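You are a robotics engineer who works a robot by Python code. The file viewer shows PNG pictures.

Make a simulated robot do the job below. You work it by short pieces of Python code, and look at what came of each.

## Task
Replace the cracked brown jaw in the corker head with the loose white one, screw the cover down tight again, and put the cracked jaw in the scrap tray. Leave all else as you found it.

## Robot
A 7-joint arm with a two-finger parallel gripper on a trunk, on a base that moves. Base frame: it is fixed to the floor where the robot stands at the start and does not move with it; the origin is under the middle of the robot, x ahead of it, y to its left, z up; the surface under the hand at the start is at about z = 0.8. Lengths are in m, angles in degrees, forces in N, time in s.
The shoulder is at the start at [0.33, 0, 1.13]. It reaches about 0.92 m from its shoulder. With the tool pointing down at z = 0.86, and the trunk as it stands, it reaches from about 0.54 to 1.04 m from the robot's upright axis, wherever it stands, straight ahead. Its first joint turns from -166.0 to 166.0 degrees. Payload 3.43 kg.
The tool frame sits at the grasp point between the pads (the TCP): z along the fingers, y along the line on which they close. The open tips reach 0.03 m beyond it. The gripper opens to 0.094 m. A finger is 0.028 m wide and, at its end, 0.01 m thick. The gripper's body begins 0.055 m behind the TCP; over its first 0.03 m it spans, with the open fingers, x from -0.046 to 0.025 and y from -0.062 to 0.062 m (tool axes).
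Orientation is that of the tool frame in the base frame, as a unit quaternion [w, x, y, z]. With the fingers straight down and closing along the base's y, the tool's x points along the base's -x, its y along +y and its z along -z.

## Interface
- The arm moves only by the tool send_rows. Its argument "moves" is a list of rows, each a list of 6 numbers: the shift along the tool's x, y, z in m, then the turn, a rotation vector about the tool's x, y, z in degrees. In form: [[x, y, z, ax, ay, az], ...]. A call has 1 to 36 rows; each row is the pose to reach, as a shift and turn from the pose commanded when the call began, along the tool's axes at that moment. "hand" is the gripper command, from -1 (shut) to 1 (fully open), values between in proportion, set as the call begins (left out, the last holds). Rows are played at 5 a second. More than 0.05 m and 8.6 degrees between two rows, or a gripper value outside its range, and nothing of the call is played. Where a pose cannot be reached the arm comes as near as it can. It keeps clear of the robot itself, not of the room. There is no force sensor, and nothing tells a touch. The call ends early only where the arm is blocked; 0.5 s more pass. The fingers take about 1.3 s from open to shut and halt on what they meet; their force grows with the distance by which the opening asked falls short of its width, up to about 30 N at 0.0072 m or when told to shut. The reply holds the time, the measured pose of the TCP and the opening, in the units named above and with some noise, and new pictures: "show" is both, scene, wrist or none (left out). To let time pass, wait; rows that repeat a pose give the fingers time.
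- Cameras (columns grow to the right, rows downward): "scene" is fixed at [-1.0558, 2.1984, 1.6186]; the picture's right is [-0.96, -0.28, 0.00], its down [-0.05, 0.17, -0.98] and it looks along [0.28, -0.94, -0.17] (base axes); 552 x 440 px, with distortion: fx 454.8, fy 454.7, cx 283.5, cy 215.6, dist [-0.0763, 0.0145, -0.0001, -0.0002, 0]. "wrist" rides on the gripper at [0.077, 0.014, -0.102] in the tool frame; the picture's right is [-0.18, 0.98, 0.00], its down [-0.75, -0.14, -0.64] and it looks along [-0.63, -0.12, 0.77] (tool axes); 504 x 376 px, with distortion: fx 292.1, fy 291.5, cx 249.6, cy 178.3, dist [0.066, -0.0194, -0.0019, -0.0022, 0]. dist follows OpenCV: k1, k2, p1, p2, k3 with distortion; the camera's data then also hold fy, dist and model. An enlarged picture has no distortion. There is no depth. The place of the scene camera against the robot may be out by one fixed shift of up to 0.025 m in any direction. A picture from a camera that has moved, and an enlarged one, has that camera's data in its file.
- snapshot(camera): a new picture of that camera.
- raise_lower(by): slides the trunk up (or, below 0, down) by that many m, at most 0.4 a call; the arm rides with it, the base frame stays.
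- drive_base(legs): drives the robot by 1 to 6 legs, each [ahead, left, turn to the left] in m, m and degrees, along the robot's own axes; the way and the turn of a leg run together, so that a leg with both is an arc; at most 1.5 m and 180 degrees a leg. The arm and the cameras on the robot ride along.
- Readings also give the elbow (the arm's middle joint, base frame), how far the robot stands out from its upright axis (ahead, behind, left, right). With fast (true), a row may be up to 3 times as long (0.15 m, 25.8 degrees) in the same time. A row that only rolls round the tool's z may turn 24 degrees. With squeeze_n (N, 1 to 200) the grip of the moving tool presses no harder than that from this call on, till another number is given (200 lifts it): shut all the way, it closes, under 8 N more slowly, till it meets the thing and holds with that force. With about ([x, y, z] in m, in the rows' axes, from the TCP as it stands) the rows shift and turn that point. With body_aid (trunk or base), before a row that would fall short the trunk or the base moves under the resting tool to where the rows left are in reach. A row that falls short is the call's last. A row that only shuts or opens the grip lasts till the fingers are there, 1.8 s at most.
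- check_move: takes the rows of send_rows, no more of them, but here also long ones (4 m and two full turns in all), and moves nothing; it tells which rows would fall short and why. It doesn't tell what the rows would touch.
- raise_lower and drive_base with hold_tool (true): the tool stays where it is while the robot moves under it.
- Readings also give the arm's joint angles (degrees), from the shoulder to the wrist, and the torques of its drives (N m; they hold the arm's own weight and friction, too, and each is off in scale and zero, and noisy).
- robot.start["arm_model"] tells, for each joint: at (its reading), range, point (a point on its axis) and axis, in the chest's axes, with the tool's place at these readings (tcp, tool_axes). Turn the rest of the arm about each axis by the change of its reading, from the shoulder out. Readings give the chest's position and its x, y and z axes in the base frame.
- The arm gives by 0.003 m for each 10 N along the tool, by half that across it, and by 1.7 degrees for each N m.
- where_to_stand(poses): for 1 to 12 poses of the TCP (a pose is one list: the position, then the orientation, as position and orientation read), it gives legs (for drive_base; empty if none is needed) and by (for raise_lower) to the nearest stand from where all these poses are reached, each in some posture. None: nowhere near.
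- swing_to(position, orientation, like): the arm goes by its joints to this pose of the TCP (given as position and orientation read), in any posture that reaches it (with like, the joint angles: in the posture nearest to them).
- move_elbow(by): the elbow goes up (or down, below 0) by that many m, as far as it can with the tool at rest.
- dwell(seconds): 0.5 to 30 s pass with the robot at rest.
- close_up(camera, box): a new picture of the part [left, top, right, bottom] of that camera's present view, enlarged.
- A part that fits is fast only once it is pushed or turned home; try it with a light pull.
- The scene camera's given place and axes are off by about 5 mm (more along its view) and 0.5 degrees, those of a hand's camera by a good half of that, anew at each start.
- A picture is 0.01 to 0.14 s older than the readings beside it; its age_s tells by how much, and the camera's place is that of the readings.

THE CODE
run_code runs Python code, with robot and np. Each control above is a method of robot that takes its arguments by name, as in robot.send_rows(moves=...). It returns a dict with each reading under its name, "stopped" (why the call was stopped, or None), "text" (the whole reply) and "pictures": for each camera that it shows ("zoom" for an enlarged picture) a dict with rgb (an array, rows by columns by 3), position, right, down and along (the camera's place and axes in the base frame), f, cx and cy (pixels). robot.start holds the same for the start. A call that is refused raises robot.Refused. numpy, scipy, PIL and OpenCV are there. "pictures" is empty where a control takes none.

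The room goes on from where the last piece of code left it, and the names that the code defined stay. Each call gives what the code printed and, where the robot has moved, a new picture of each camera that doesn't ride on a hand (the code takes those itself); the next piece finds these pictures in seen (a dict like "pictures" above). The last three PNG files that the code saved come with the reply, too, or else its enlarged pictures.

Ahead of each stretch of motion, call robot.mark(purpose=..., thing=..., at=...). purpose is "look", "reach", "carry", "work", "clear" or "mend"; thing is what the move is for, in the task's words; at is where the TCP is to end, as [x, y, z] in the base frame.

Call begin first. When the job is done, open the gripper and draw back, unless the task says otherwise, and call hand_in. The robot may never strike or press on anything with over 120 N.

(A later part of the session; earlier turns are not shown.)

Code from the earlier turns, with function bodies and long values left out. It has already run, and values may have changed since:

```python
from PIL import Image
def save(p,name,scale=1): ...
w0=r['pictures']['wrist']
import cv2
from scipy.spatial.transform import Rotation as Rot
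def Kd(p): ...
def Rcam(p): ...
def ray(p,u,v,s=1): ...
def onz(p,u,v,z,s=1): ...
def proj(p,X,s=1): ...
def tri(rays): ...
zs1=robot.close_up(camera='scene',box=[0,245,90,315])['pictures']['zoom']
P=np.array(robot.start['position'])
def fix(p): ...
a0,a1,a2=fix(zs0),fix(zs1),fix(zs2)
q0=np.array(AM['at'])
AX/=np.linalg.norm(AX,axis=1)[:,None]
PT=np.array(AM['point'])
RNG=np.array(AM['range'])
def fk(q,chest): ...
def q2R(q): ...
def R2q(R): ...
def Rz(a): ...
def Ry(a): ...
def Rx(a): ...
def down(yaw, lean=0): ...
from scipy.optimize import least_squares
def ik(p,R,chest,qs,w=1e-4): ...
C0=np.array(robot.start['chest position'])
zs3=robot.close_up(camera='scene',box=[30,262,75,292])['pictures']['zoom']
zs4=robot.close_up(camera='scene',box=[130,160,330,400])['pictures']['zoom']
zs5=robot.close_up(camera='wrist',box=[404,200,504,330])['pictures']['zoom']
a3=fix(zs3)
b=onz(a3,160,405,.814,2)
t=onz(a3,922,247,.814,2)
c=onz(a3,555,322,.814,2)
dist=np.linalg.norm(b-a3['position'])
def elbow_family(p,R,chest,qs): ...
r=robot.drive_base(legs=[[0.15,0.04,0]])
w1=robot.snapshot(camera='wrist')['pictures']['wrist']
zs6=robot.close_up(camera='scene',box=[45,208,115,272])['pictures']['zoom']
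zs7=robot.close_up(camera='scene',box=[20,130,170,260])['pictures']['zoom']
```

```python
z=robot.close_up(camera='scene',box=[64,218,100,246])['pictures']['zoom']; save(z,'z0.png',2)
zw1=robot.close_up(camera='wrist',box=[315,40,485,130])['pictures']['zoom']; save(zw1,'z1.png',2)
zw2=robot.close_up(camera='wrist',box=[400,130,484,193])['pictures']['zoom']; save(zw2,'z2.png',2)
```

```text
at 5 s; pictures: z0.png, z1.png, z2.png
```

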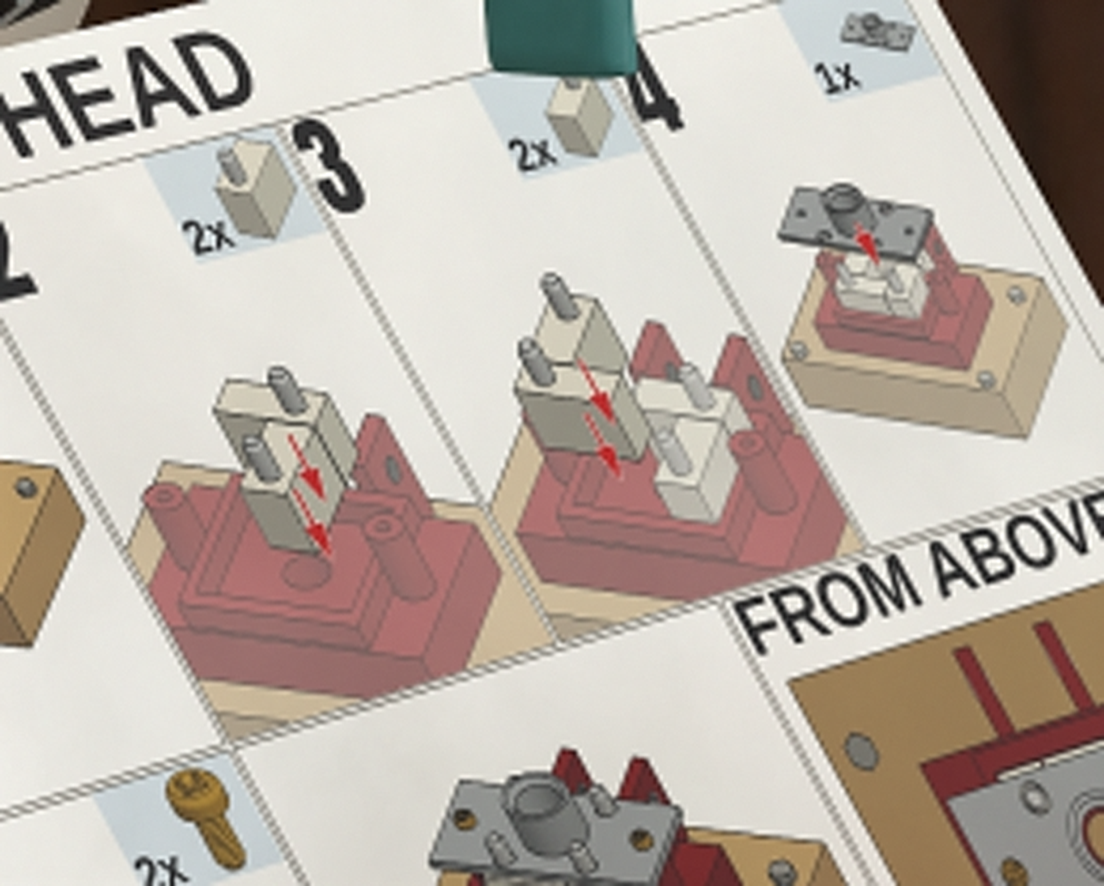

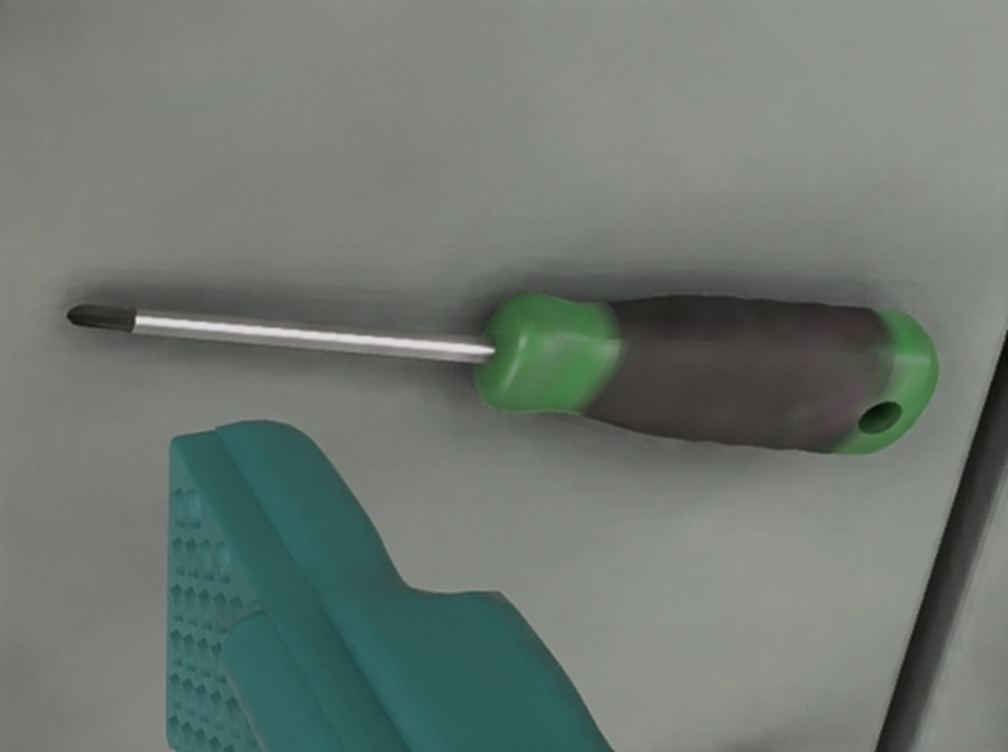

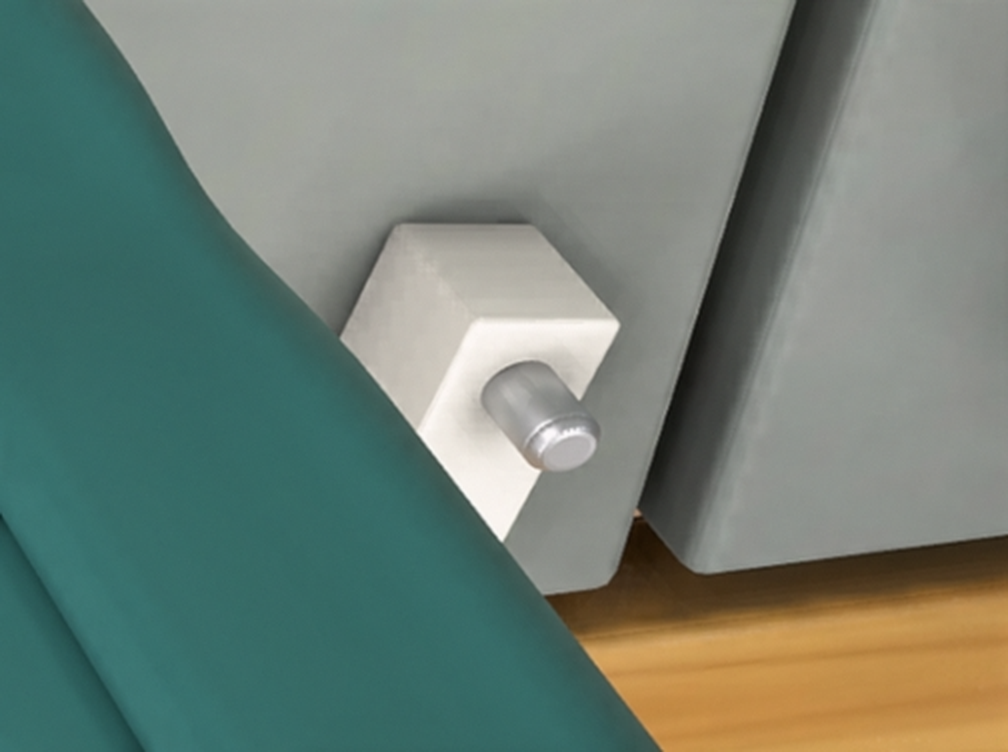

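```python
print('tip',tri([ray(zw1,66,317,2),ray(a3,924,247,2)]), onz(zw1,66,317,.814,2))
print('shaft root',tri([ray(zw1,494,353,2),ray(a3,550,323,2)]), onz(zw1,494,353,.814,2))
print('tip band',tri([ray(zw1,135,321,2),ray(a3,871,258,2)]), onz(zw1,135,321,.814,2))
print('butt',onz(zw1,930,382,.814,2))
print('hole',onz(zw1,880,417,.828,2),tri([ray(zw1,880,417,2),ray(a3,183,335,2)]))
print('jaw pin',tri([ray(zs5,714,437,1.6),ray(zw2,569,449,2)]),tri([ray(a1,192,249,1.6),ray(zw2,569,449,2)]))
print('jaw c1',tri([ray(zs5,735,386,1.6),ray(zw2,620,322,2)]))
print('jaw c2',tri([ray(zs5,678,383,1.6),ray(zw2,476,321,2)]))
print('jaw b1',tri([ray(zs5,692,323,1.6),ray(zw2,531,225,2)]),onz(zw2,531,225,.8,2))
print('jaw b2',tri([ray(zs5,637,322,1.6),ray(zw2,398,224,2)]),onz(zw2,398,224,.8,2))
print('tray',[onz(w1,u,v,.828,2) for u,v in ((172,72),(250,232),(84,270),(0,125))])
print('base back corners',tri([ray(w0,402,415,2),ray(w1,302,90,2)]),onz(w1,618,24,.837,2))
print('bolt',tri([ray(w0,410,381,2),ray(w1,302,35,2)]))
print('lugs',tri([ray(w0,532,440,2),ray(w1,412,71,2)]),tri([ray(w0,609,431,2),ray(w1,481,58,2)]))
print('card',onz(w1,577,213,.8,2),onz(w1,92,292,.8,2))
print('dev',onz(w1,985,322,.81,2))
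```

```text
tip (array([0.9088, 0.0662, 0.8054]), [4e-05, 4e-05]) [0.9052 0.0646 0.814 ]
shaft root (array([0.933, 0.166, 0.813]), [0.00091, 0.00091]) [0.9334 0.1662 0.814 ]
tip band (array([0.9118, 0.082 , 0.807 ]), [0.00061, 0.00061]) [0.9093 0.0808 0.814 ]
butt [0.9608 0.272  0.814 ]
hole [0.9601 0.2532 0.828 ] (array([0.9582, 0.2508, 0.8323]), [0.00048, 0.00048])
jaw pin (array([1.0981, 0.2612, 0.8337]), [0.00032, 0.00032]) (array([1.0913, 0.2559, 0.8415]), [0.00033, 0.00033])
jaw c1 (array([1.085 , 0.2705, 0.8226]), [0.00023, 0.00023])
jaw c2 (array([1.082 , 0.2513, 0.8212]), [0.00067, 0.00067])
jaw b1 (array([1.0852, 0.2708, 0.7973]), [0.00061, 0.00061]) [1.0832 0.2685 0.8   ]
jaw b2 (array([1.0816, 0.2513, 0.7969]), [0.00058, 0.00058]) [1.0793 0.2489 0.8   ]
tray [array([ 0.793 , -0.2373,  0.828 ]), array([ 0.9051, -0.2415,  0.828 ]), array([ 0.9142, -0.383 ,  0.828 ]), array([ 0.8048, -0.365 ,  0.828 ])]
base back corners (array([ 0.8149, -0.1589,  0.8349]), [4e-05, 4e-05]) [0.8142 0.0416 0.837 ]
bolt (array([ 0.7855, -0.1449,  0.8387]), [5e-05, 5e-05])
lugs (array([ 0.8074, -0.0794,  0.8751]), [0.00016, 0.00016]) (array([ 0.8078, -0.039 ,  0.8751]), [0.00072, 0.00072])
card [0.9488 0.0077 0.8   ] [ 0.9482 -0.4156  0.8   ]
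dev [1.119  0.3492 0.81  ]
at 5 s; pictures: none, as the robot has not moved
```

```python
for i in range(4):
    rr=robot.snapshot(camera='wrist'); p=rr['pictures']['wrist']; print([k for k in rr if k not in('pictures',)],p['position'],p['along'],p['right'])
Rm=q2R(r['orientation']); Pm=np.array(r['position'])
print(Rm.T@(w1['position']-Pm), Rm.T@Rcam(w1))
Rs=q2R(robot.start['orientation']); print(Rs.T@(w0['position']-P), Rs.T@Rcam(w0))
CMD=[Pm.copy(),Rm.copy()]
def rows_from(poses,c=None):
    c=c or CMD
    return [[float(x) for x in np.r_[c[1].T@(p-c[0]),np.degrees(Rot.from_matrix(c[1].T@R).as_rotvec())]] for p,R in poses]
def smooth(t): return t*t*(3-2*t)
from scipy.interpolate import CubicSpline, PchipInterpolator
from scipy.spatial.transform import Slerp
def path(way,v=0.04,w=7.5,ease=True,c=None,round_=True):
    """way: list of (p,R); blended path from CMD, steps <= v m and w deg"""
    c=c or CMD
    ps=np.array([c[0]]+[np.array(p,float) for p,R in way]); Rs=Rot.from_matrix([c[1]]+[R for p,R in way])
    d=[max(np.linalg.norm(ps[i+1]-ps[i])/v,np.degrees((Rs[i].inv()*Rs[i+1]).magnitude())/w,1e-3) for i in range(len(ps)-1)]
    s=np.r_[0,np.cumsum(d)]
    fp=PchipInterpolator(s,ps,axis=0) if (round_ and len(ps)>2) else (lambda x:np.array([np.interp(x,s,ps[:,k]) for k in range(3)]).T)
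    fr=Slerp(s,Rs)
    n=max(1,int(np.ceil(s[-1])))
    while True:
        if ease and n>=4:
            wt=np.ones(n); wt[0]=wt[-1]=0.45
            if n>=8: wt[1]=wt[-2]=0.85
        else: wt=np.ones(n)
        ss=np.clip(np.cumsum(wt)/wt.sum()*s[-1],0,s[-1])
        pp=np.vstack([ps[0],fp(ss)]); rr=Rot.concatenate([Rs[0],fr(ss)])
        if np.linalg.norm(np.diff(pp,axis=0),axis=1).max()<=min(v*1.15,.0495) and np.degrees((rr[:-1].inv()*rr[1:]).magnitude()).max()<=min(w*1.1,8.5): break
        n+=1
    return [(pp[i],rr[i].as_matrix()) for i in range(1,n+1)]
LOG=[]
def report(r):
    Pm=np.array(r['position']);Rm=q2R(r['orientation'])
    print('t',r['clock'],'pos',Pm,'err mm',((Pm-CMD[0])*1000).round(1),'rot err',np.degrees(Rot.from_matrix(Rm@CMD[1].T).as_rotvec()).round(2),'open',r['opening'],'stopped',r['stopped'])
    print('  q',r['joint angles'],'tau',r['joint torques'],'elbow',r['elbow'],'chest z',r['chest position'][2])
def send(poses,quiet=False,**kw):
    global last
    for i in range(0,len(poses),36):
        ch=poses[i:i+36]
        r=robot.send_rows(moves=rows_from(ch),**kw)
        CMD[0],CMD[1]=ch[-1][0].copy(),ch[-1][1].copy()
        last=r; LOG.append((CMD[0].copy(),CMD[1].copy(),{k:v for k,v in r.items() if k!='pictures'}))
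        if not quiet or r['stopped']: report(r)
        if r['stopped']: print(r['text']); break
    return r
def check(poses):
    if len(poses)>36: poses=poses[::int(np.ceil(len(poses)/35))]+[poses[-1]]
    print(robot.check_move(moves=rows_from(poses))['text'])
YS=76.4
sd_tip=np.array([0.9088,0.0662,0.804]); sd_dir=np.array([np.cos(np.radians(YS)),np.sin(np.radians(YS)),0.085]); sd_dir/=np.linalg.norm(sd_dir)
G=sd_tip+0.160*sd_dir; RG=down(YS,30)
tcpG=G-RG[:,2]*0.0205
print(G,tcpG,'lowest',tcpG+RG@[.014,0,.03])
pre=tcpG-RG[:,2]*0.03+[0,0,.05]
pa=path([(pre,RG)])
print(len(pa)); check(pa+[(tcpG,RG)])
```

```text
['stopped', 'text', 'taken'] [ 0.7264 -0.0143  1.2375] [ 0.6307 -0.1182 -0.767 ] [0.1855 0.9827 0.0011]
['stopped', 'text', 'taken'] [ 0.7264 -0.0143  1.2375] [ 0.6307 -0.1182 -0.767 ] [0.1855 0.9827 0.0011]
['stopped', 'text', 'taken'] [ 0.7264 -0.0143  1.2375] [ 0.6307 -0.1182 -0.767 ] [0.1855 0.9827 0.0011]
['stopped', 'text', 'taken'] [ 0.7264 -0.0143  1.2375] [ 0.6307 -0.1182 -0.767 ] [0.1855 0.9827 0.0011]
[ 0.0768  0.0136 -0.1032] [[-0.1835 -0.7539 -0.6309]
 [ 0.983  -0.1414 -0.1169]
 [-0.0011 -0.6416  0.767 ]]
[ 0.0796  0.0154 -0.1013] [[-0.1828 -0.7541 -0.6308]
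 [ 0.9832 -0.1392 -0.1184]
 [ 0.0015 -0.6418  0.7669]]
[0.9463 0.2212 0.8176] [0.9487 0.2311 0.8353] lowest [0.948  0.2283 0.8023]
15
every row is in reach
at 5 s; pictures: scene
```

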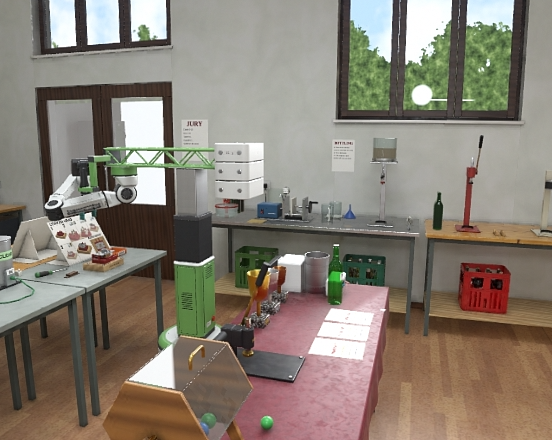

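```python
robot.mark(purpose='reach',thing='screwdriver',at=[float(x) for x in tcpG])
r=send(pa,hand=0.35,show='wrist')
w2=r['pictures']['wrist']; save(w2,'z0.png',2)
print(CMD[1].T@(w2['position']-CMD[0]),CMD[1].T@Rcam(w2))
z=robot.close_up(camera='scene',box=[0,195,110,295])['pictures']['zoom']; save(z,'z1.png',2)
```

```text
t 8.9 pos [0.9327 0.2238 0.9323] err mm [-19.5 -21.9  21. ] rot err [1.13 1.52 5.94] open 0.0629 stopped stopped in row 15: the arm was blocked; the commanded pose is now the measured one
  q [-71.8, 64.5, 86.4, 72.3, -93.3, -91.0, 97.4] tau [0.16, 18.29, -9.74, 2.31, -1.6, -0.23, 0.35] elbow [0.6246, 0.3463, 1.1221] chest z 1.2807
clock: 8.9
position: [0.9327, 0.2238, 0.9323]
orientation: [0.155, 0.726, 0.64, -0.199]
opening: 0.0629
joint angles: [-71.8, 64.5, 86.4, 72.3, -93.3, -91.0, 97.4]
joint torques: [0.16, 18.29, -9.74, 2.31, -1.6, -0.23, 0.35]
elbow: [0.6246, 0.3463, 1.1221]
joints allow a turn about the tool's z of: [70.0, -270.0]
trunk travel left (down, up): [-0.475, 0.135]
robot x, y, heading: [0.1502, 0.0409, 0.1]
stands out: [0.841, 0.45, 0.406, 0.326]
chest position: [0.4831, 0.0404, 1.2807]
chest axes: [[1.0, -0.0012, -0.0002], [0.0012, 1.0, -0.0001], [0.0002, 0.0001, 1.0]]
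stopped in row 15: the arm was blocked; the commanded pose is now the measured one
[ 0.0441 -0.0095 -0.109 ] [[-0.0804 -0.7751 -0.6267]
 [ 0.9965 -0.0762 -0.0337]
 [-0.0217 -0.6273  0.7785]]
at 9 s; pictures: scene, z0.png, z1.png
```

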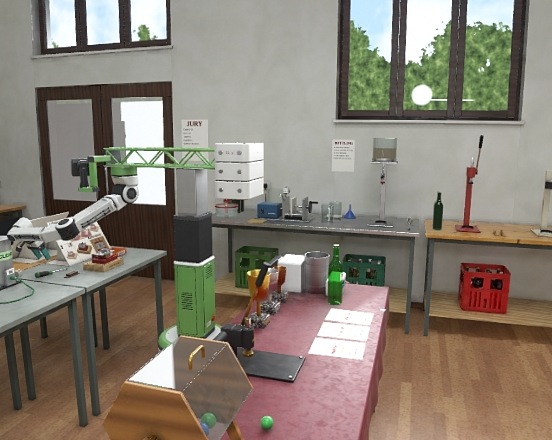

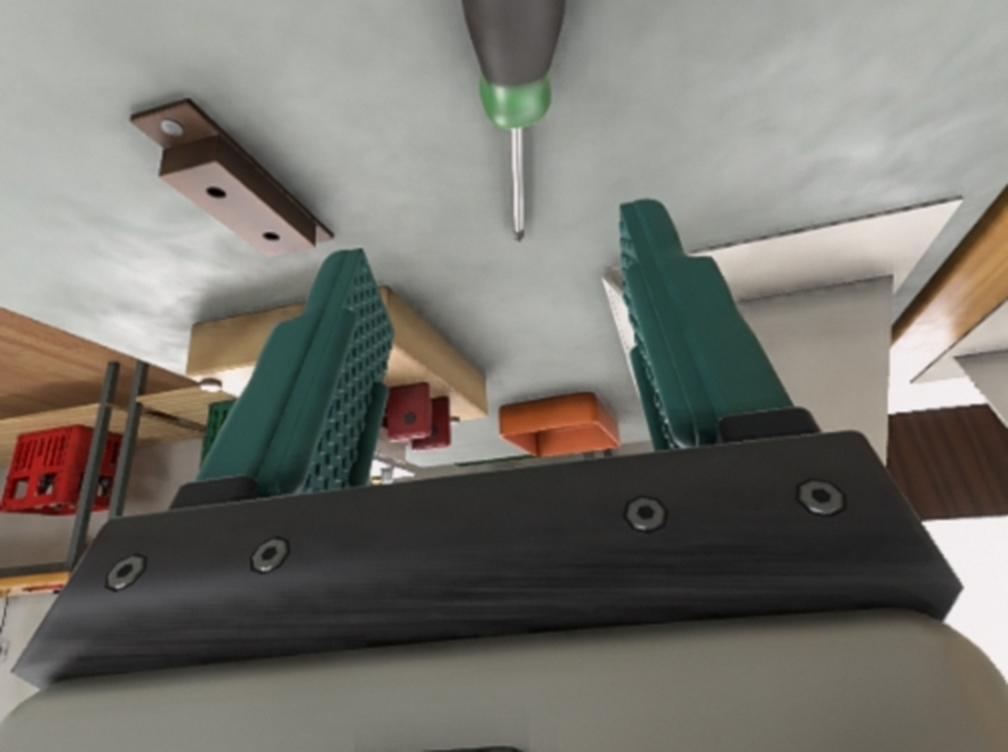

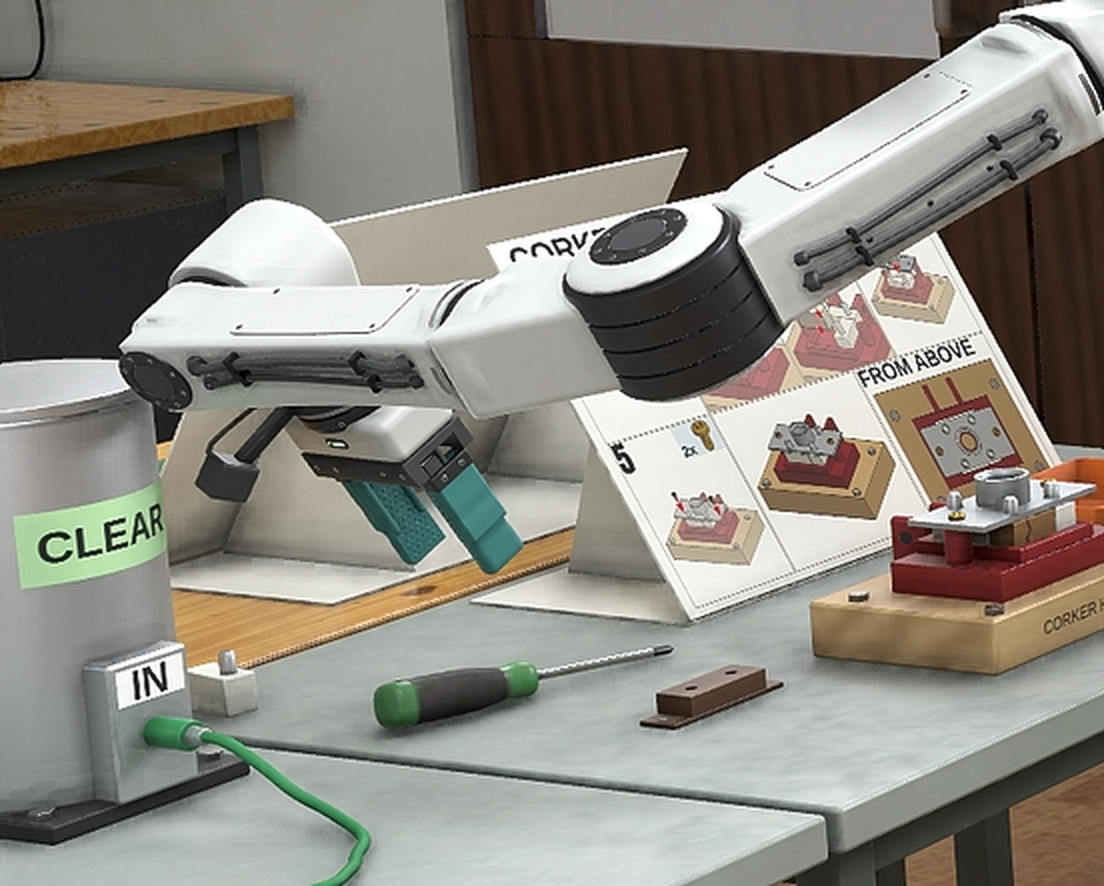

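```python
CMD[0]=np.array(r['position']);CMD[1]=q2R(r['orientation'])
print(CMD[1].T@(w2['position']-CMD[0]),CMD[1].T@Rcam(w2))
zn=robot.close_up(camera='scene',box=[0,245,90,315])['pictures']['zoom']
Image.fromarray(np.vstack([zs1['rgb'],zn['rgb']])).save('z0.png')
zs8=robot.close_up(camera='scene',box=[0,210,60,262])['pictures']['zoom']; save(zs8,'z1.png',2)
a8=fix(z)
for n,(u,v,zz) in dict(corner=(248,772,.8),c2=(58,843,.8),bolt=(42,815,.81),bolt2=(208,752,.81),inbox=(118,803,.808),inbox2=(190,775,.808)).items():
    print(n,onz(a8,u,v,zz,2))
q=np.array(r['joint angles']); ch=np.array(r['chest position'])
a,b,pts=fk(q,ch); print(a,pts); print(proj(a8,pts,2))
for y in (.40,.45,.5,.55):
    o,d=ray(a8,160,385,2); print(o+d*(y-o[1])/d[1])
```

```text
[ 0.0773  0.0151 -0.1025] [[-0.1843 -0.7555 -0.6287]
 [ 0.9829 -0.1404 -0.1194]
 [ 0.0019 -0.6399  0.7684]]
corner [0.982  0.3479 0.8   ]
c2 [0.9803 0.4841 0.8   ]
bolt [1.0074 0.4698 0.81  ]
bolt2 [1.0131 0.3473 0.81  ]
inbox [0.9879 0.4353 0.808 ]
inbox2 [0.9909 0.3813 0.808 ]
[0.9338 0.2229 0.9341] [[0.4829 0.0403 1.381 ]
 [0.4829 0.0403 1.281 ]
 [0.5143 0.1358 1.2331]
 [0.6234 0.3477 1.1234]
 [0.7275 0.3803 1.0993]
 [0.9523 0.3211 1.1131]
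 [0.946  0.2876 1.052 ]]
[[1174.8121 -172.0742]
 [1184.3797  -17.4276]
 [1052.4898   74.6982]
 [ 674.754   301.7954]
 [ 491.8401  342.4396]
 [ 270.2968  278.9584]
 [ 332.6906  364.4382]]
[0.9594 0.4    1.0628]
[0.9026 0.45   1.0776]
[0.8458 0.5    1.0923]
[0.7891 0.55   1.1071]
at 9 s; pictures: z0.png, z1.png
```

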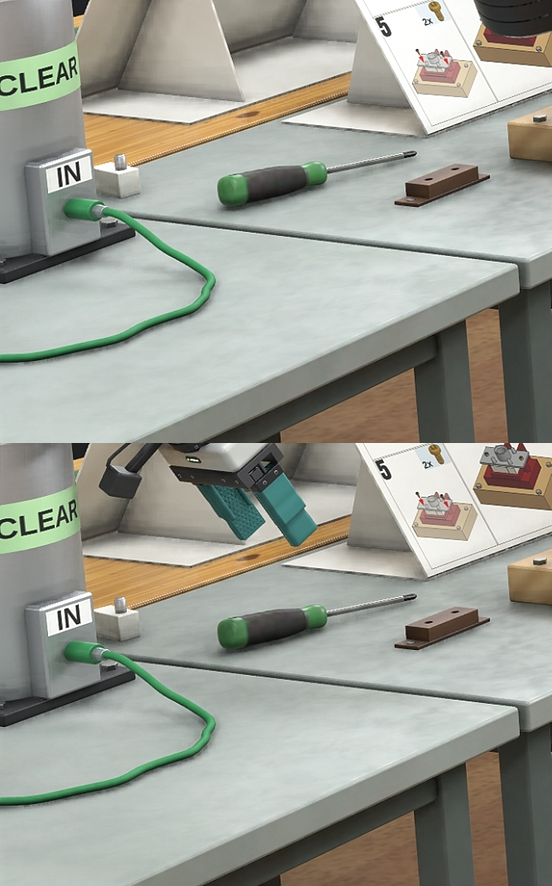

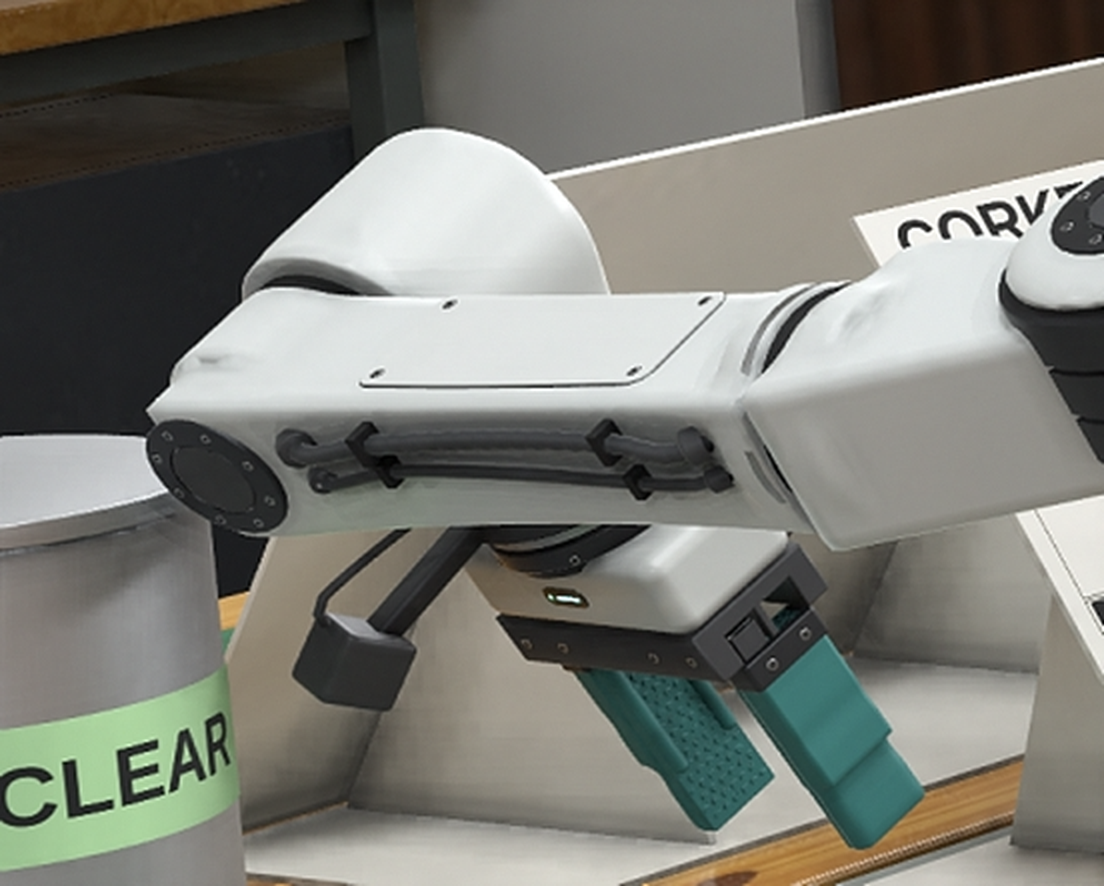

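```python
a8z=fix(zs8)
def frames(q,chest):
    R=np.eye(3);t=np.zeros(3);out=[]
    for i in range(7):
        out.append((R@PT[i]+t+chest,R@AX[i]))
        Ri=Rot.from_rotvec(AX[i]*np.radians(q[i]-q0[i])).as_matrix()
        t=R@(PT[i]-Ri@PT[i])+t; R=R@Ri
    return out
F=frames(q,ch); wc,a6=F[5]; print(wc,a6,F[4])
X,e=tri([(wc,a6),ray(a8z,218,475,2)]); print(X,e,(X-wc)@a6)
# vessel: right silhouette at rim, base plate centre y
zv=robot.close_up(camera='scene',box=[0,230,45,295])['pictures']['zoom']; av=fix(zv)
im=zv['rgb'].copy(); im=cv2.resize(im,None,fx=2,fy=2,interpolation=cv2.INTER_CUBIC)
VC=np.array([1.062,0.412]);VR=0.062;VZ=1.045
for zz in (.81,VZ):
    th=np.linspace(0,2*np.pi,60); uv=proj(av,np.c_[VC[0]+VR*np.cos(th),VC[1]+VR*np.sin(th),zz+0*th],2)
    cv2.polylines(im,[uv.astype(np.int32)],True,(255,0,0),1)
Image.fromarray(im).save('z0.png')
```

```text
[0.9523 0.3211 1.1131] [ 0.0264 -0.8777  0.4785] (array([0.7275, 0.3803, 1.0993]), array([ 0.997 , -0.0117, -0.0766]))
[0.9506 0.4083 1.0672] [0.00171, 0.00171] -0.09852927677589224
at 9 s; pictures: z0.png
```

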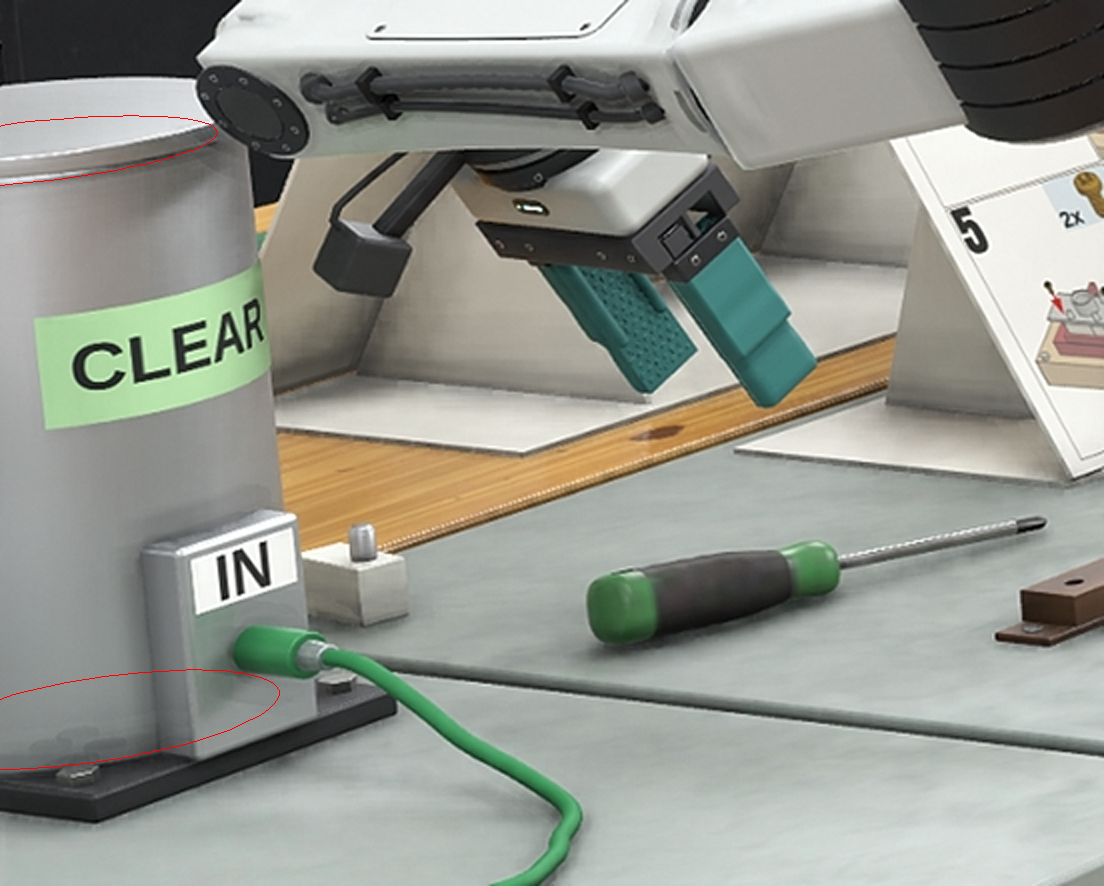

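```python
VC=np.array([1.052,0.41]);VR=0.07;VZ=1.06
def spheres(q,chest):
    F=frames(q,chest); p,R,_=fk(q,chest); S=[]
    sh,el,f5,wc,a6=F[1][0],F[3][0],F[4][0],F[5][0],F[5][1]
    for t in np.linspace(0,1,8): S.append(('upper',sh+(el-sh)*t,.055))
    S.append(('elbow',el,.08)); S.append(('f0',(el+f5)/2,.06))
    e=wc-a6*.065
    for t in np.linspace(0,1,8): S.append(('fore',f5+(e-f5)*t,.048))
    for zz in (-.22,-.19,-.16,-.13,-.10): S.append(('wrist',p+R@[0,0,zz],.046))
    for yy in (-.04,0,.04): S.append(('body',p+R@[-.01,yy,-.08],.042))
    S.append(('cam',p+R@[.085,.015,-.112],.028))
    return S
def dvessel(c):
    dr=np.linalg.norm(c[:2]-VC)-VR; dz=c[2]-VZ
    return np.hypot(max(dr,0),max(dz,0)) if (dr>0 or dz>0) else max(dr,dz)
def dcard(c):
    a=np.array([.949,.8]);b=np.array([1.10,1.04]); pz=np.array([c[0],c[2]])
    t=np.clip((pz-a)@(b-a)/((b-a)@(b-a)),0,1); d=np.linalg.norm(pz-a-t*(b-a))
    dy=max(c[1]-.008,-.416-c[1],0); return np.hypot(d,dy)
def clear(q,chest):
    S=spheres(q,chest)
    v=min((dvessel(c)-r,n) for n,c,r in S); k=min((dcard(c)-r,n) for n,c,r in S)
    return (round(float(v[0]),3),v[1]),(round(float(k[0]),3),k[1])
print('now',clear(q,ch))
print('card top',tri([ray(fix(zs6),85,204,2),(np.array([0,.0077,0.]),np.array([1.,0,0]))]) if 0 else None)
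o,d=ray(fix(zs6),85,204,2); print('card top-left',o+d*(.0077-o[1])/d[1])
def fam(p,R,chest,qs,q3s=(70,90,110,130,145)):
    for q3 in q3s:
        def f(qq):
            a,b,_=fk(qq,chest)
            return np.r_[(a-p)*10,Rot.from_matrix(b@R.T).as_rotvec()*2,(qq[2]-q3)*.01,(qq-qs)*1e-5]
        s=least_squares(f,np.clip(qs,RNG[:,0],RNG[:,1]),bounds=(RNG[:,0]-1,RNG[:,1]+1))
        print('   ',s.x.round(0),round(np.linalg.norm(s.fun[:6]),3),fk(s.x,chest)[2][3].round(2),clear(s.x,chest))
for lam in (10,0,-10,-20):
    RG=down(YS,lam); h=.03*np.cos(np.radians(lam))+.014*abs(np.sin(np.radians(lam)))+.803-G[2]
    tg=G-RG[:,2]*h/np.cos(np.radians(lam))
    print('lean',lam,tg); fam(tg,RG,ch,q)
for lam in (0,20,30,40):
  for yaw in (-101,-135):
    R=down(yaw,lam); print('jaw',yaw,lam); fam(np.array([1.088,.258,.83])-R[:,2]*.022,R,ch-[0,0,.08],q0,(90,130))
```

```text
now ((-0.006, 'fore'), (0.212, 'body'))
card top None
card top-left [1.0944 0.0077 1.0684]
lean 10 [0.947  0.2241 0.835 ]
    [-67.  47.  70.  74. -53. -96. 105.] 0.0 [0.62 0.28 1.04] ((0.013, 'cam'), (0.171, 'body'))
    [-68.  60.  90.  72. -71. -83.  99.] 0.0 [0.64 0.32 1.09] ((0.009, 'fore'), (0.171, 'body'))
    [-65.  74. 110.  71. -91. -67.  96.] 0.0 [0.66 0.35 1.16] ((0.007, 'fore'), (0.171, 'body'))
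    [ -59.   86.  130.   72. -112.  -52.  100.] 0.0 [0.7  0.34 1.23] ((0.009, 'fore'), (0.171, 'body'))
    [ -52.   93.  145.   74. -131.  -41.  107.] 0.0 [0.73 0.32 1.27] ((0.013, 'cam'), (0.171, 'body'))
lean 0 [0.9463 0.2212 0.833 ]
    [-67.  44.  70.  81. -41. -97. 101.] 0.0 [0.62 0.27 1.02] ((0.033, 'cam'), (0.155, 'body'))
    [-68.  59.  90.  79. -59. -84.  91.] 0.0 [0.63 0.32 1.09] ((0.033, 'cam'), (0.155, 'body'))
    [-64.  75. 110.  78. -78. -68.  85.] 0.0 [0.67 0.34 1.17] ((0.033, 'cam'), (0.155, 'body'))
    [-56.  88. 130.  77. -98. -51.  84.] 0.0 [0.71 0.33 1.24] ((0.033, 'cam'), (0.155, 'body'))
    [ -49.   95.  145.   78. -114.  -39.   89.] 0.0 [0.74 0.31 1.29] ((0.033, 'cam'), (0.155, 'body'))
lean -10 [0.9456 0.2182 0.835 ]
    [ -67.   41.   70.   88.  -29. -100.   99.] 0.0 [0.61 0.26 1.01] ((0.055, 'cam'), (0.139, 'body'))
    [-68.  58.  90.  85. -48. -88.  85.] 0.0 [0.64 0.32 1.08] ((0.055, 'cam'), (0.139, 'body'))
    [-62.  75. 110.  83. -66. -71.  74.] 0.0 [0.68 0.34 1.17] ((0.055, 'cam'), (0.139, 'body'))
    [-53.  90. 130.  82. -84. -53.  69.] 0.0 [0.73 0.32 1.25] ((0.055, 'cam'), (0.139, 'body'))
    [-45.  97. 145.  82. -97. -41.  69.] 0.0 [0.76 0.29 1.3 ] ((0.055, 'cam'), (0.139, 'body'))
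lean -20 [0.9447 0.2146 0.836 ]
    [ -67.   37.   70.   94.  -15. -103.   99.] 0.0 [0.61 0.24 0.99] ((0.081, 'cam'), (0.123, 'body'))
    [-67.  55.  90.  90. -36. -94.  81.] 0.0 [0.64 0.31 1.07] ((0.081, 'cam'), (0.123, 'body'))
    [-60.  75. 110.  87. -55. -78.  65.] 0.0 [0.69 0.33 1.17] ((0.081, 'cam'), (0.123, 'body'))
    [-49.  90. 130.  86. -72. -60.  56.] 0.0 [0.75 0.3  1.26] ((0.081, 'cam'), (0.123, 'body'))
    [-40.  98. 145.  85. -83. -47.  52.] 0.0 [0.78 0.26 1.3 ] ((0.081, 'cam'), (0.123, 'body'))
jaw -101 0
    [-45.  77.  90.  42. -81. -80. -76.] 0.0 [0.76 0.27 1.12] ((-0.029, 'fore'), (0.141, 'cam'))
    [ -41.   91.  130.   44. -122.  -64.  -74.] 0.0 [0.78 0.26 1.18] ((-0.026, 'fore'), (0.141, 'cam'))
jaw -135 0
    [-45.  77.  90.  42. -81. -80. -42.] 0.0 [0.76 0.27 1.12] ((-0.029, 'fore'), (0.175, 'cam'))
    [ -41.   91.  130.   44. -122.  -64.  -40.] 0.0 [0.78 0.26 1.18] ((-0.026, 'fore'), (0.175, 'cam'))
jaw -101 20
    [-46.  77.  90.  57. -59. -83. -93.] 0.0 [0.76 0.27 1.11] ((0.041, 'fore'), (0.103, 'cam'))
    [-38.  95. 130.  55. -97. -62. -98.] 0.0 [0.79 0.25 1.21] ((0.051, 'fore'), (0.103, 'cam'))
jaw -135 20
    [-54.  75.  90.  67. -58. -74. -63.] 0.0 [0.72 0.31 1.1 ] ((0.026, 'fore'), (0.147, 'cam'))
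    [-45.  97. 130.  66. -94. -49. -69.] 0.0 [0.77 0.28 1.22] ((0.03, 'body'), (0.147, 'cam'))
jaw -101 30
    [-44.  75.  90.  61. -47. -87. -99.] 0.0 [0.77 0.26 1.11] ((0.073, 'fore'), (0.088, 'wrist'))
    [ -35.   95.  130.   58.  -85.  -65. -108.] 0.0 [0.8  0.23 1.21] ((0.074, 'body'), (0.088, 'wrist'))
jaw -135 30
    [-56.  73.  90.  76. -45. -75. -71.] 0.0 [0.71 0.31 1.09] ((0.043, 'body'), (0.136, 'cam'))
    [-44.  99. 130.  73. -76. -48. -87.] 0.0 [0.77 0.28 1.23] ((0.043, 'body'), (0.136, 'cam'))
jaw -101 40
    [ -42.   73.   90.   64.  -36.  -92. -104.] 0.0 [0.77 0.25 1.09] ((0.09, 'body'), (0.054, 'wrist'))
    [ -32.   93.  130.   60.  -74.  -71. -117.] 0.0 [0.81 0.21 1.2 ] ((0.09, 'body'), (0.054, 'wrist'))
jaw -135 40
    [-58.  69.  90.  84. -31. -77. -77.] 0.0 [0.7  0.31 1.07] ((0.056, 'body'), (0.121, 'wrist'))
    [ -43.   98.  130.   80.  -58.  -52. -105.] 0.0 [0.77 0.27 1.23] ((0.056, 'body'), (0.121, 'wrist'))
at 9 s; pictures: none, as the robot has not moved
```

```python
TCAM=np.array([.0772,.0143,-.1022])
RCAM=Rcam(dict(right=[-0.1835,0.983,0.0005],down=[-0.7545,-0.1403,-0.6411],along=[-0.6301,-0.1182,0.7674]))
def at(p,c=None):
    c=c or CMD; q=dict(p); q['position']=c[0]+c[1]@TCAM; R=c[1]@RCAM
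    q['right'],q['down'],q['along']=R[:,0],R[:,1],R[:,2]; return q
tip,e=tri([ray(zw1,66,317,2),ray(a3,924,247,2),ray(w2,519,241,2)]); print(tip,e)
root,e=tri([ray(zw1,490,353,2),ray(a3,550,323,2),ray(w2,517,126,2)]); print(root,e)
print(onz(w2,519,241,.804,2),onz(w2,517,126,.813,2),onz(w2,514,0,.818,2))
print('holder holes',tri([ray(w2,216,192,2),ray(w0,987,292,2),ray(a1,685,286,1.6)]),tri([ray(w2,271,236,2),ray(w0,912,302,2),ray(a1,728,268,1.6)]))
print('wood back-left',tri([ray(w2,388,287,2),ray(a2,66,686,2)]))
def sim(poses,qs,chest):
    out=[]
    for p,R in poses:
        qs,e=ik(p,R,chest,qs,1e-3); out.append((clear(qs,chest),round(e,3),qs))
    print('min vessel',min(o[0][0] for o in out),'min card',min(o[0][1] for o in out),'err',max(o[1] for o in out),'end q',qs.round(0))
    return out
RG=down(YS,0); tcpG=np.array([0.9463,0.2212,0.833])
pa=path([(tcpG+[0,0,.075],RG)])
o=sim(pa+[(tcpG,RG)],q,ch); print([x[0][0] for x in o])
check(pa+[(tcpG,RG)])
```

```text
[0.9062 0.0668 0.8075] [0.00196, 0.00206, 0.00252]
[0.9305 0.164  0.8164] [0.00141, 0.00448, 0.00448]
[0.9024 0.0597 0.804 ] [0.9267 0.1547 0.813 ] [0.9406 0.21   0.818 ]
holder holes (array([0.7985, 0.1701, 0.8188]), [0.00194, 0.00166, 0.0022]) (array([0.7981, 0.134 , 0.8191]), [0.00139, 0.00194, 0.00208])
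wood back-left (array([0.8122, 0.0427, 0.8034]), [0.00213, 0.00213])
min vessel (-0.002, 'fore') min card (0.155, 'body') err 0.0 end q [-67.  65.  98.  78. -67. -78.  88.]
[(-0.002, 'fore'), (0.01, 'fore'), (0.018, 'cam'), (0.028, 'cam'), (0.033, 'cam'), (0.033, 'cam')]
every row is in reach
at 9 s; pictures: scene
```

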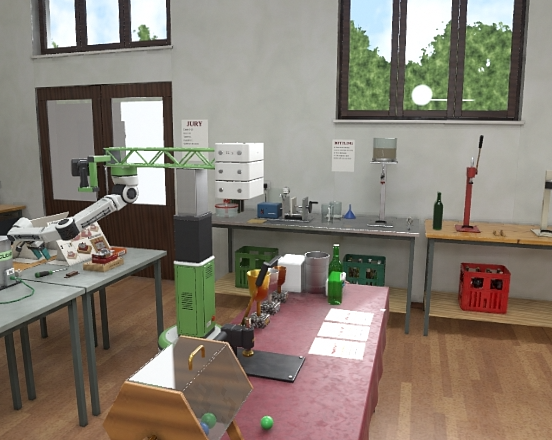

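```python
robot.mark(purpose='mend',thing='screwdriver',at=[float(x) for x in pa[-1][0]])
r=send(pa,show='wrist')
w3=r['pictures']['wrist']; save(w3,'z0.png',2); c3=[CMD[0].copy(),CMD[1].copy()]
print(CMD[1].T@(w3['position']-CMD[0]),CMD[1].T@Rcam(w3))
z9=robot.close_up(camera='scene',box=[0,205,100,295])['pictures']['zoom']; save(z9,'z1.png',2)
print(clear(np.array(r['joint angles']),np.array(r['chest position'])))
```

```text
t 10.3 pos [0.9462 0.2203 0.9092] err mm [-0.1 -0.9  1.2] rot err [-0.07  0.09  0.04] open 0.0629 stopped None
  q [-68.2, 71.5, 94.3, 85.0, -72.0, -84.5, 85.1] tau [-0.4, 16.87, -9.99, 1.57, -1.11, 0.03, 0.31] elbow [0.6492, 0.3536, 1.1568] chest z 1.2784
[ 0.0776  0.0146 -0.1018] [[-0.1836 -0.7529 -0.632 ]
 [ 0.983  -0.1391 -0.1199]
 [ 0.0024 -0.6433  0.7656]]
((0.032, 'cam'), (0.166, 'body'))
at 10 s; pictures: scene, z0.png, z1.png
```

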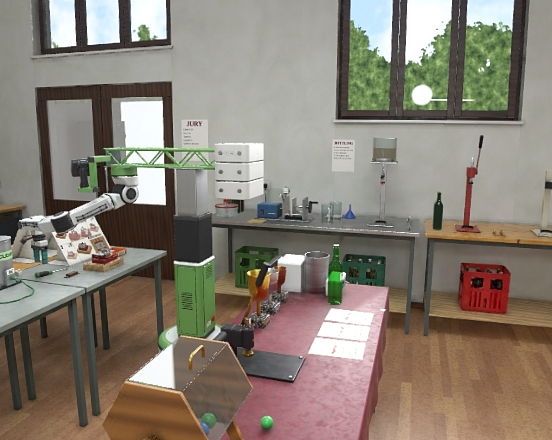

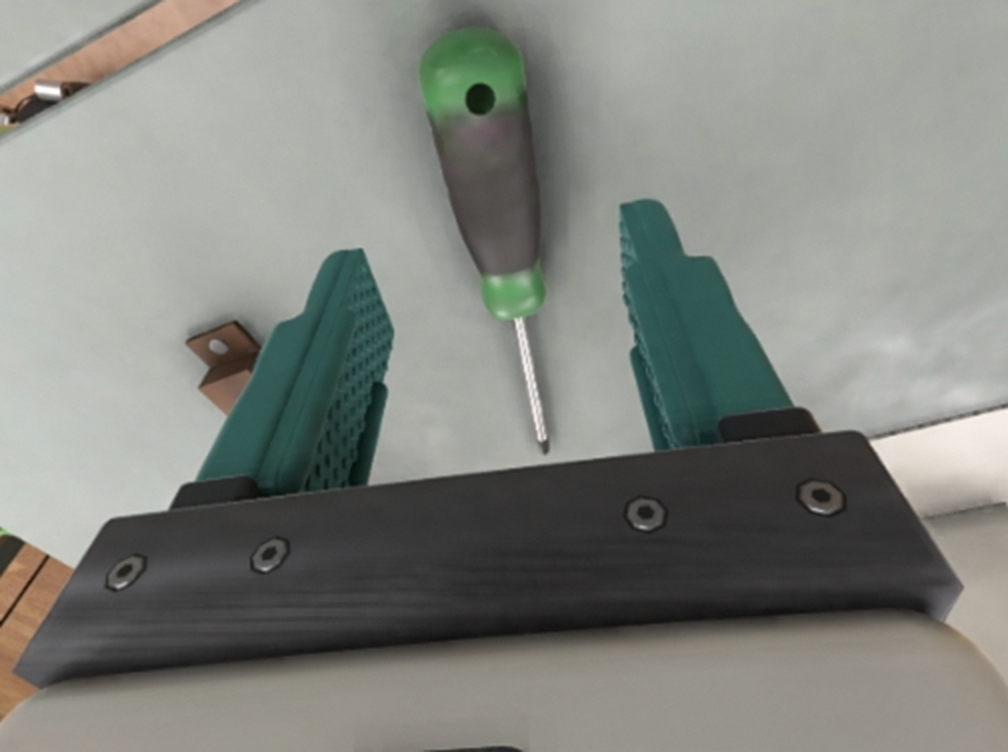

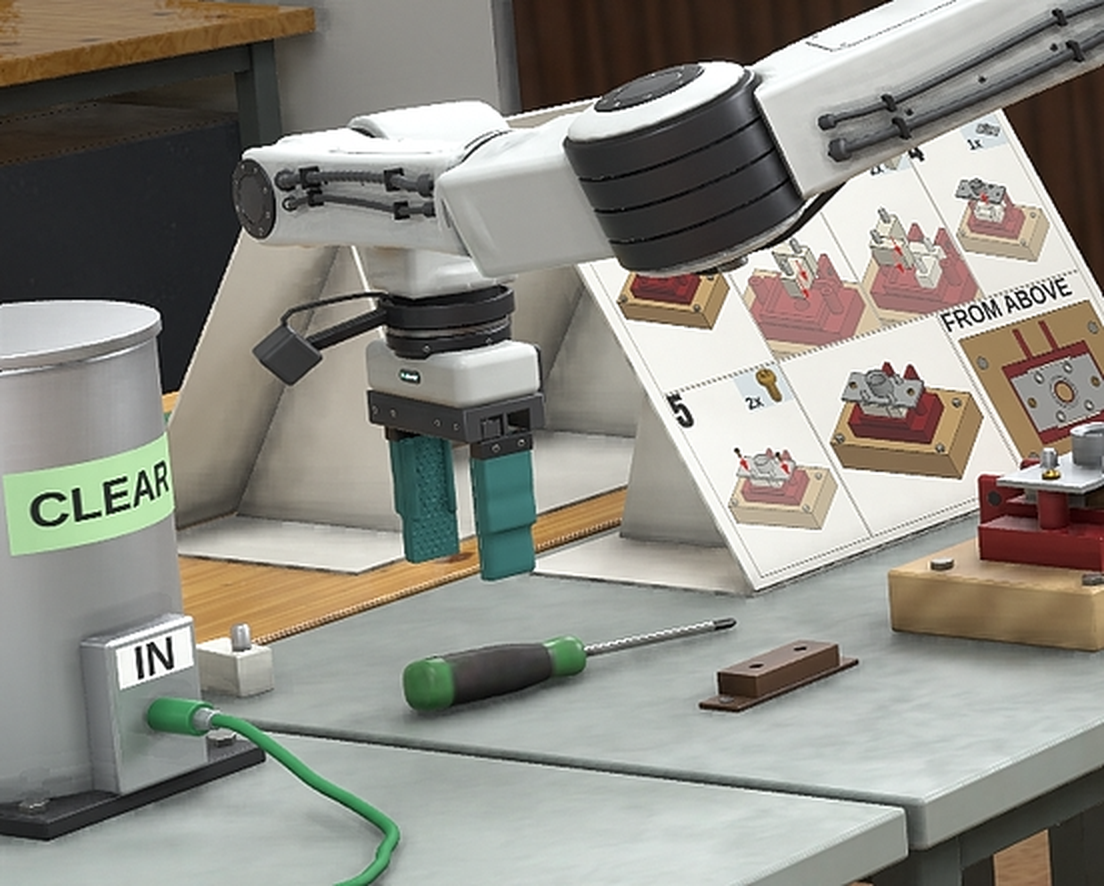

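```python
def toolcam(p,T=None,R=None):
    q=dict(p); q['position']=TCAM if T is None else T; R=RCAM if R is None else R
    q['right'],q['down'],q['along']=R[:,0],R[:,1],R[:,2]; return q
for op in (.0939,.0629):
    print(proj(toolcam(w3),[[sx*.014,sy*op/2,.03] for sy in(-1,1) for sx in (1,-1)],2).round(1))
zA=robot.close_up(camera='wrist',box=[150,110,220,180])['pictures']['zoom']
zB=robot.close_up(camera='wrist',box=[285,85,355,155])['pictures']['zoom']
save(zA,'z0.png',2); save(zB,'z1.png',2)
for zz in (zA,zB): print(zz['rgb'].shape,proj(toolcam(zz),[[sx*.014,sy*.0629/2,.03] for sy in(-1,1) for sx in (1,-1)],2).round(1))
W3=at(w3,c3)
print('tip',onz(W3,546,454,.804,2),'root',onz(W3,519,319,.813,2),'hole',onz(W3,480,99,.833,2))
print(tri([ray(W3,480,99,2),ray(zw1,880,417,2),ray(a3,183,335,2)]),tri([ray(W3,546,454,2),ray(zw1,66,317,2),ray(a3,924,247,2)]))
```

```text
[[306.5 243.9]
 [346.2 331.1]
 [687.7 178.1]
 [685.  279.3]]
[[365.9 234.2]
 [399.3 323.2]
 [620.2 190.4]
 [625.4 288.6]]
(376, 504, 3) [[ 479.8   76.2]
 [ 655.   551.8]
 [1840.2 -158.7]
 [1870.8  365.8]]
(376, 504, 3) [[-970.   342.6]
 [-794.1  819.9]
 [ 395.4  106.9]
 [ 426.   633.3]]
tip [0.9026 0.0641 0.804 ] root [0.9266 0.1583 0.813 ] hole [0.952  0.2479 0.833 ]
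(array([0.9553, 0.2499, 0.8341]), [0.00352, 0.0015, 0.00312]) (array([0.9063, 0.0672, 0.8069]), [0.00251, 0.00232, 0.00143])
at 10 s; pictures: z0.png, z1.png
```

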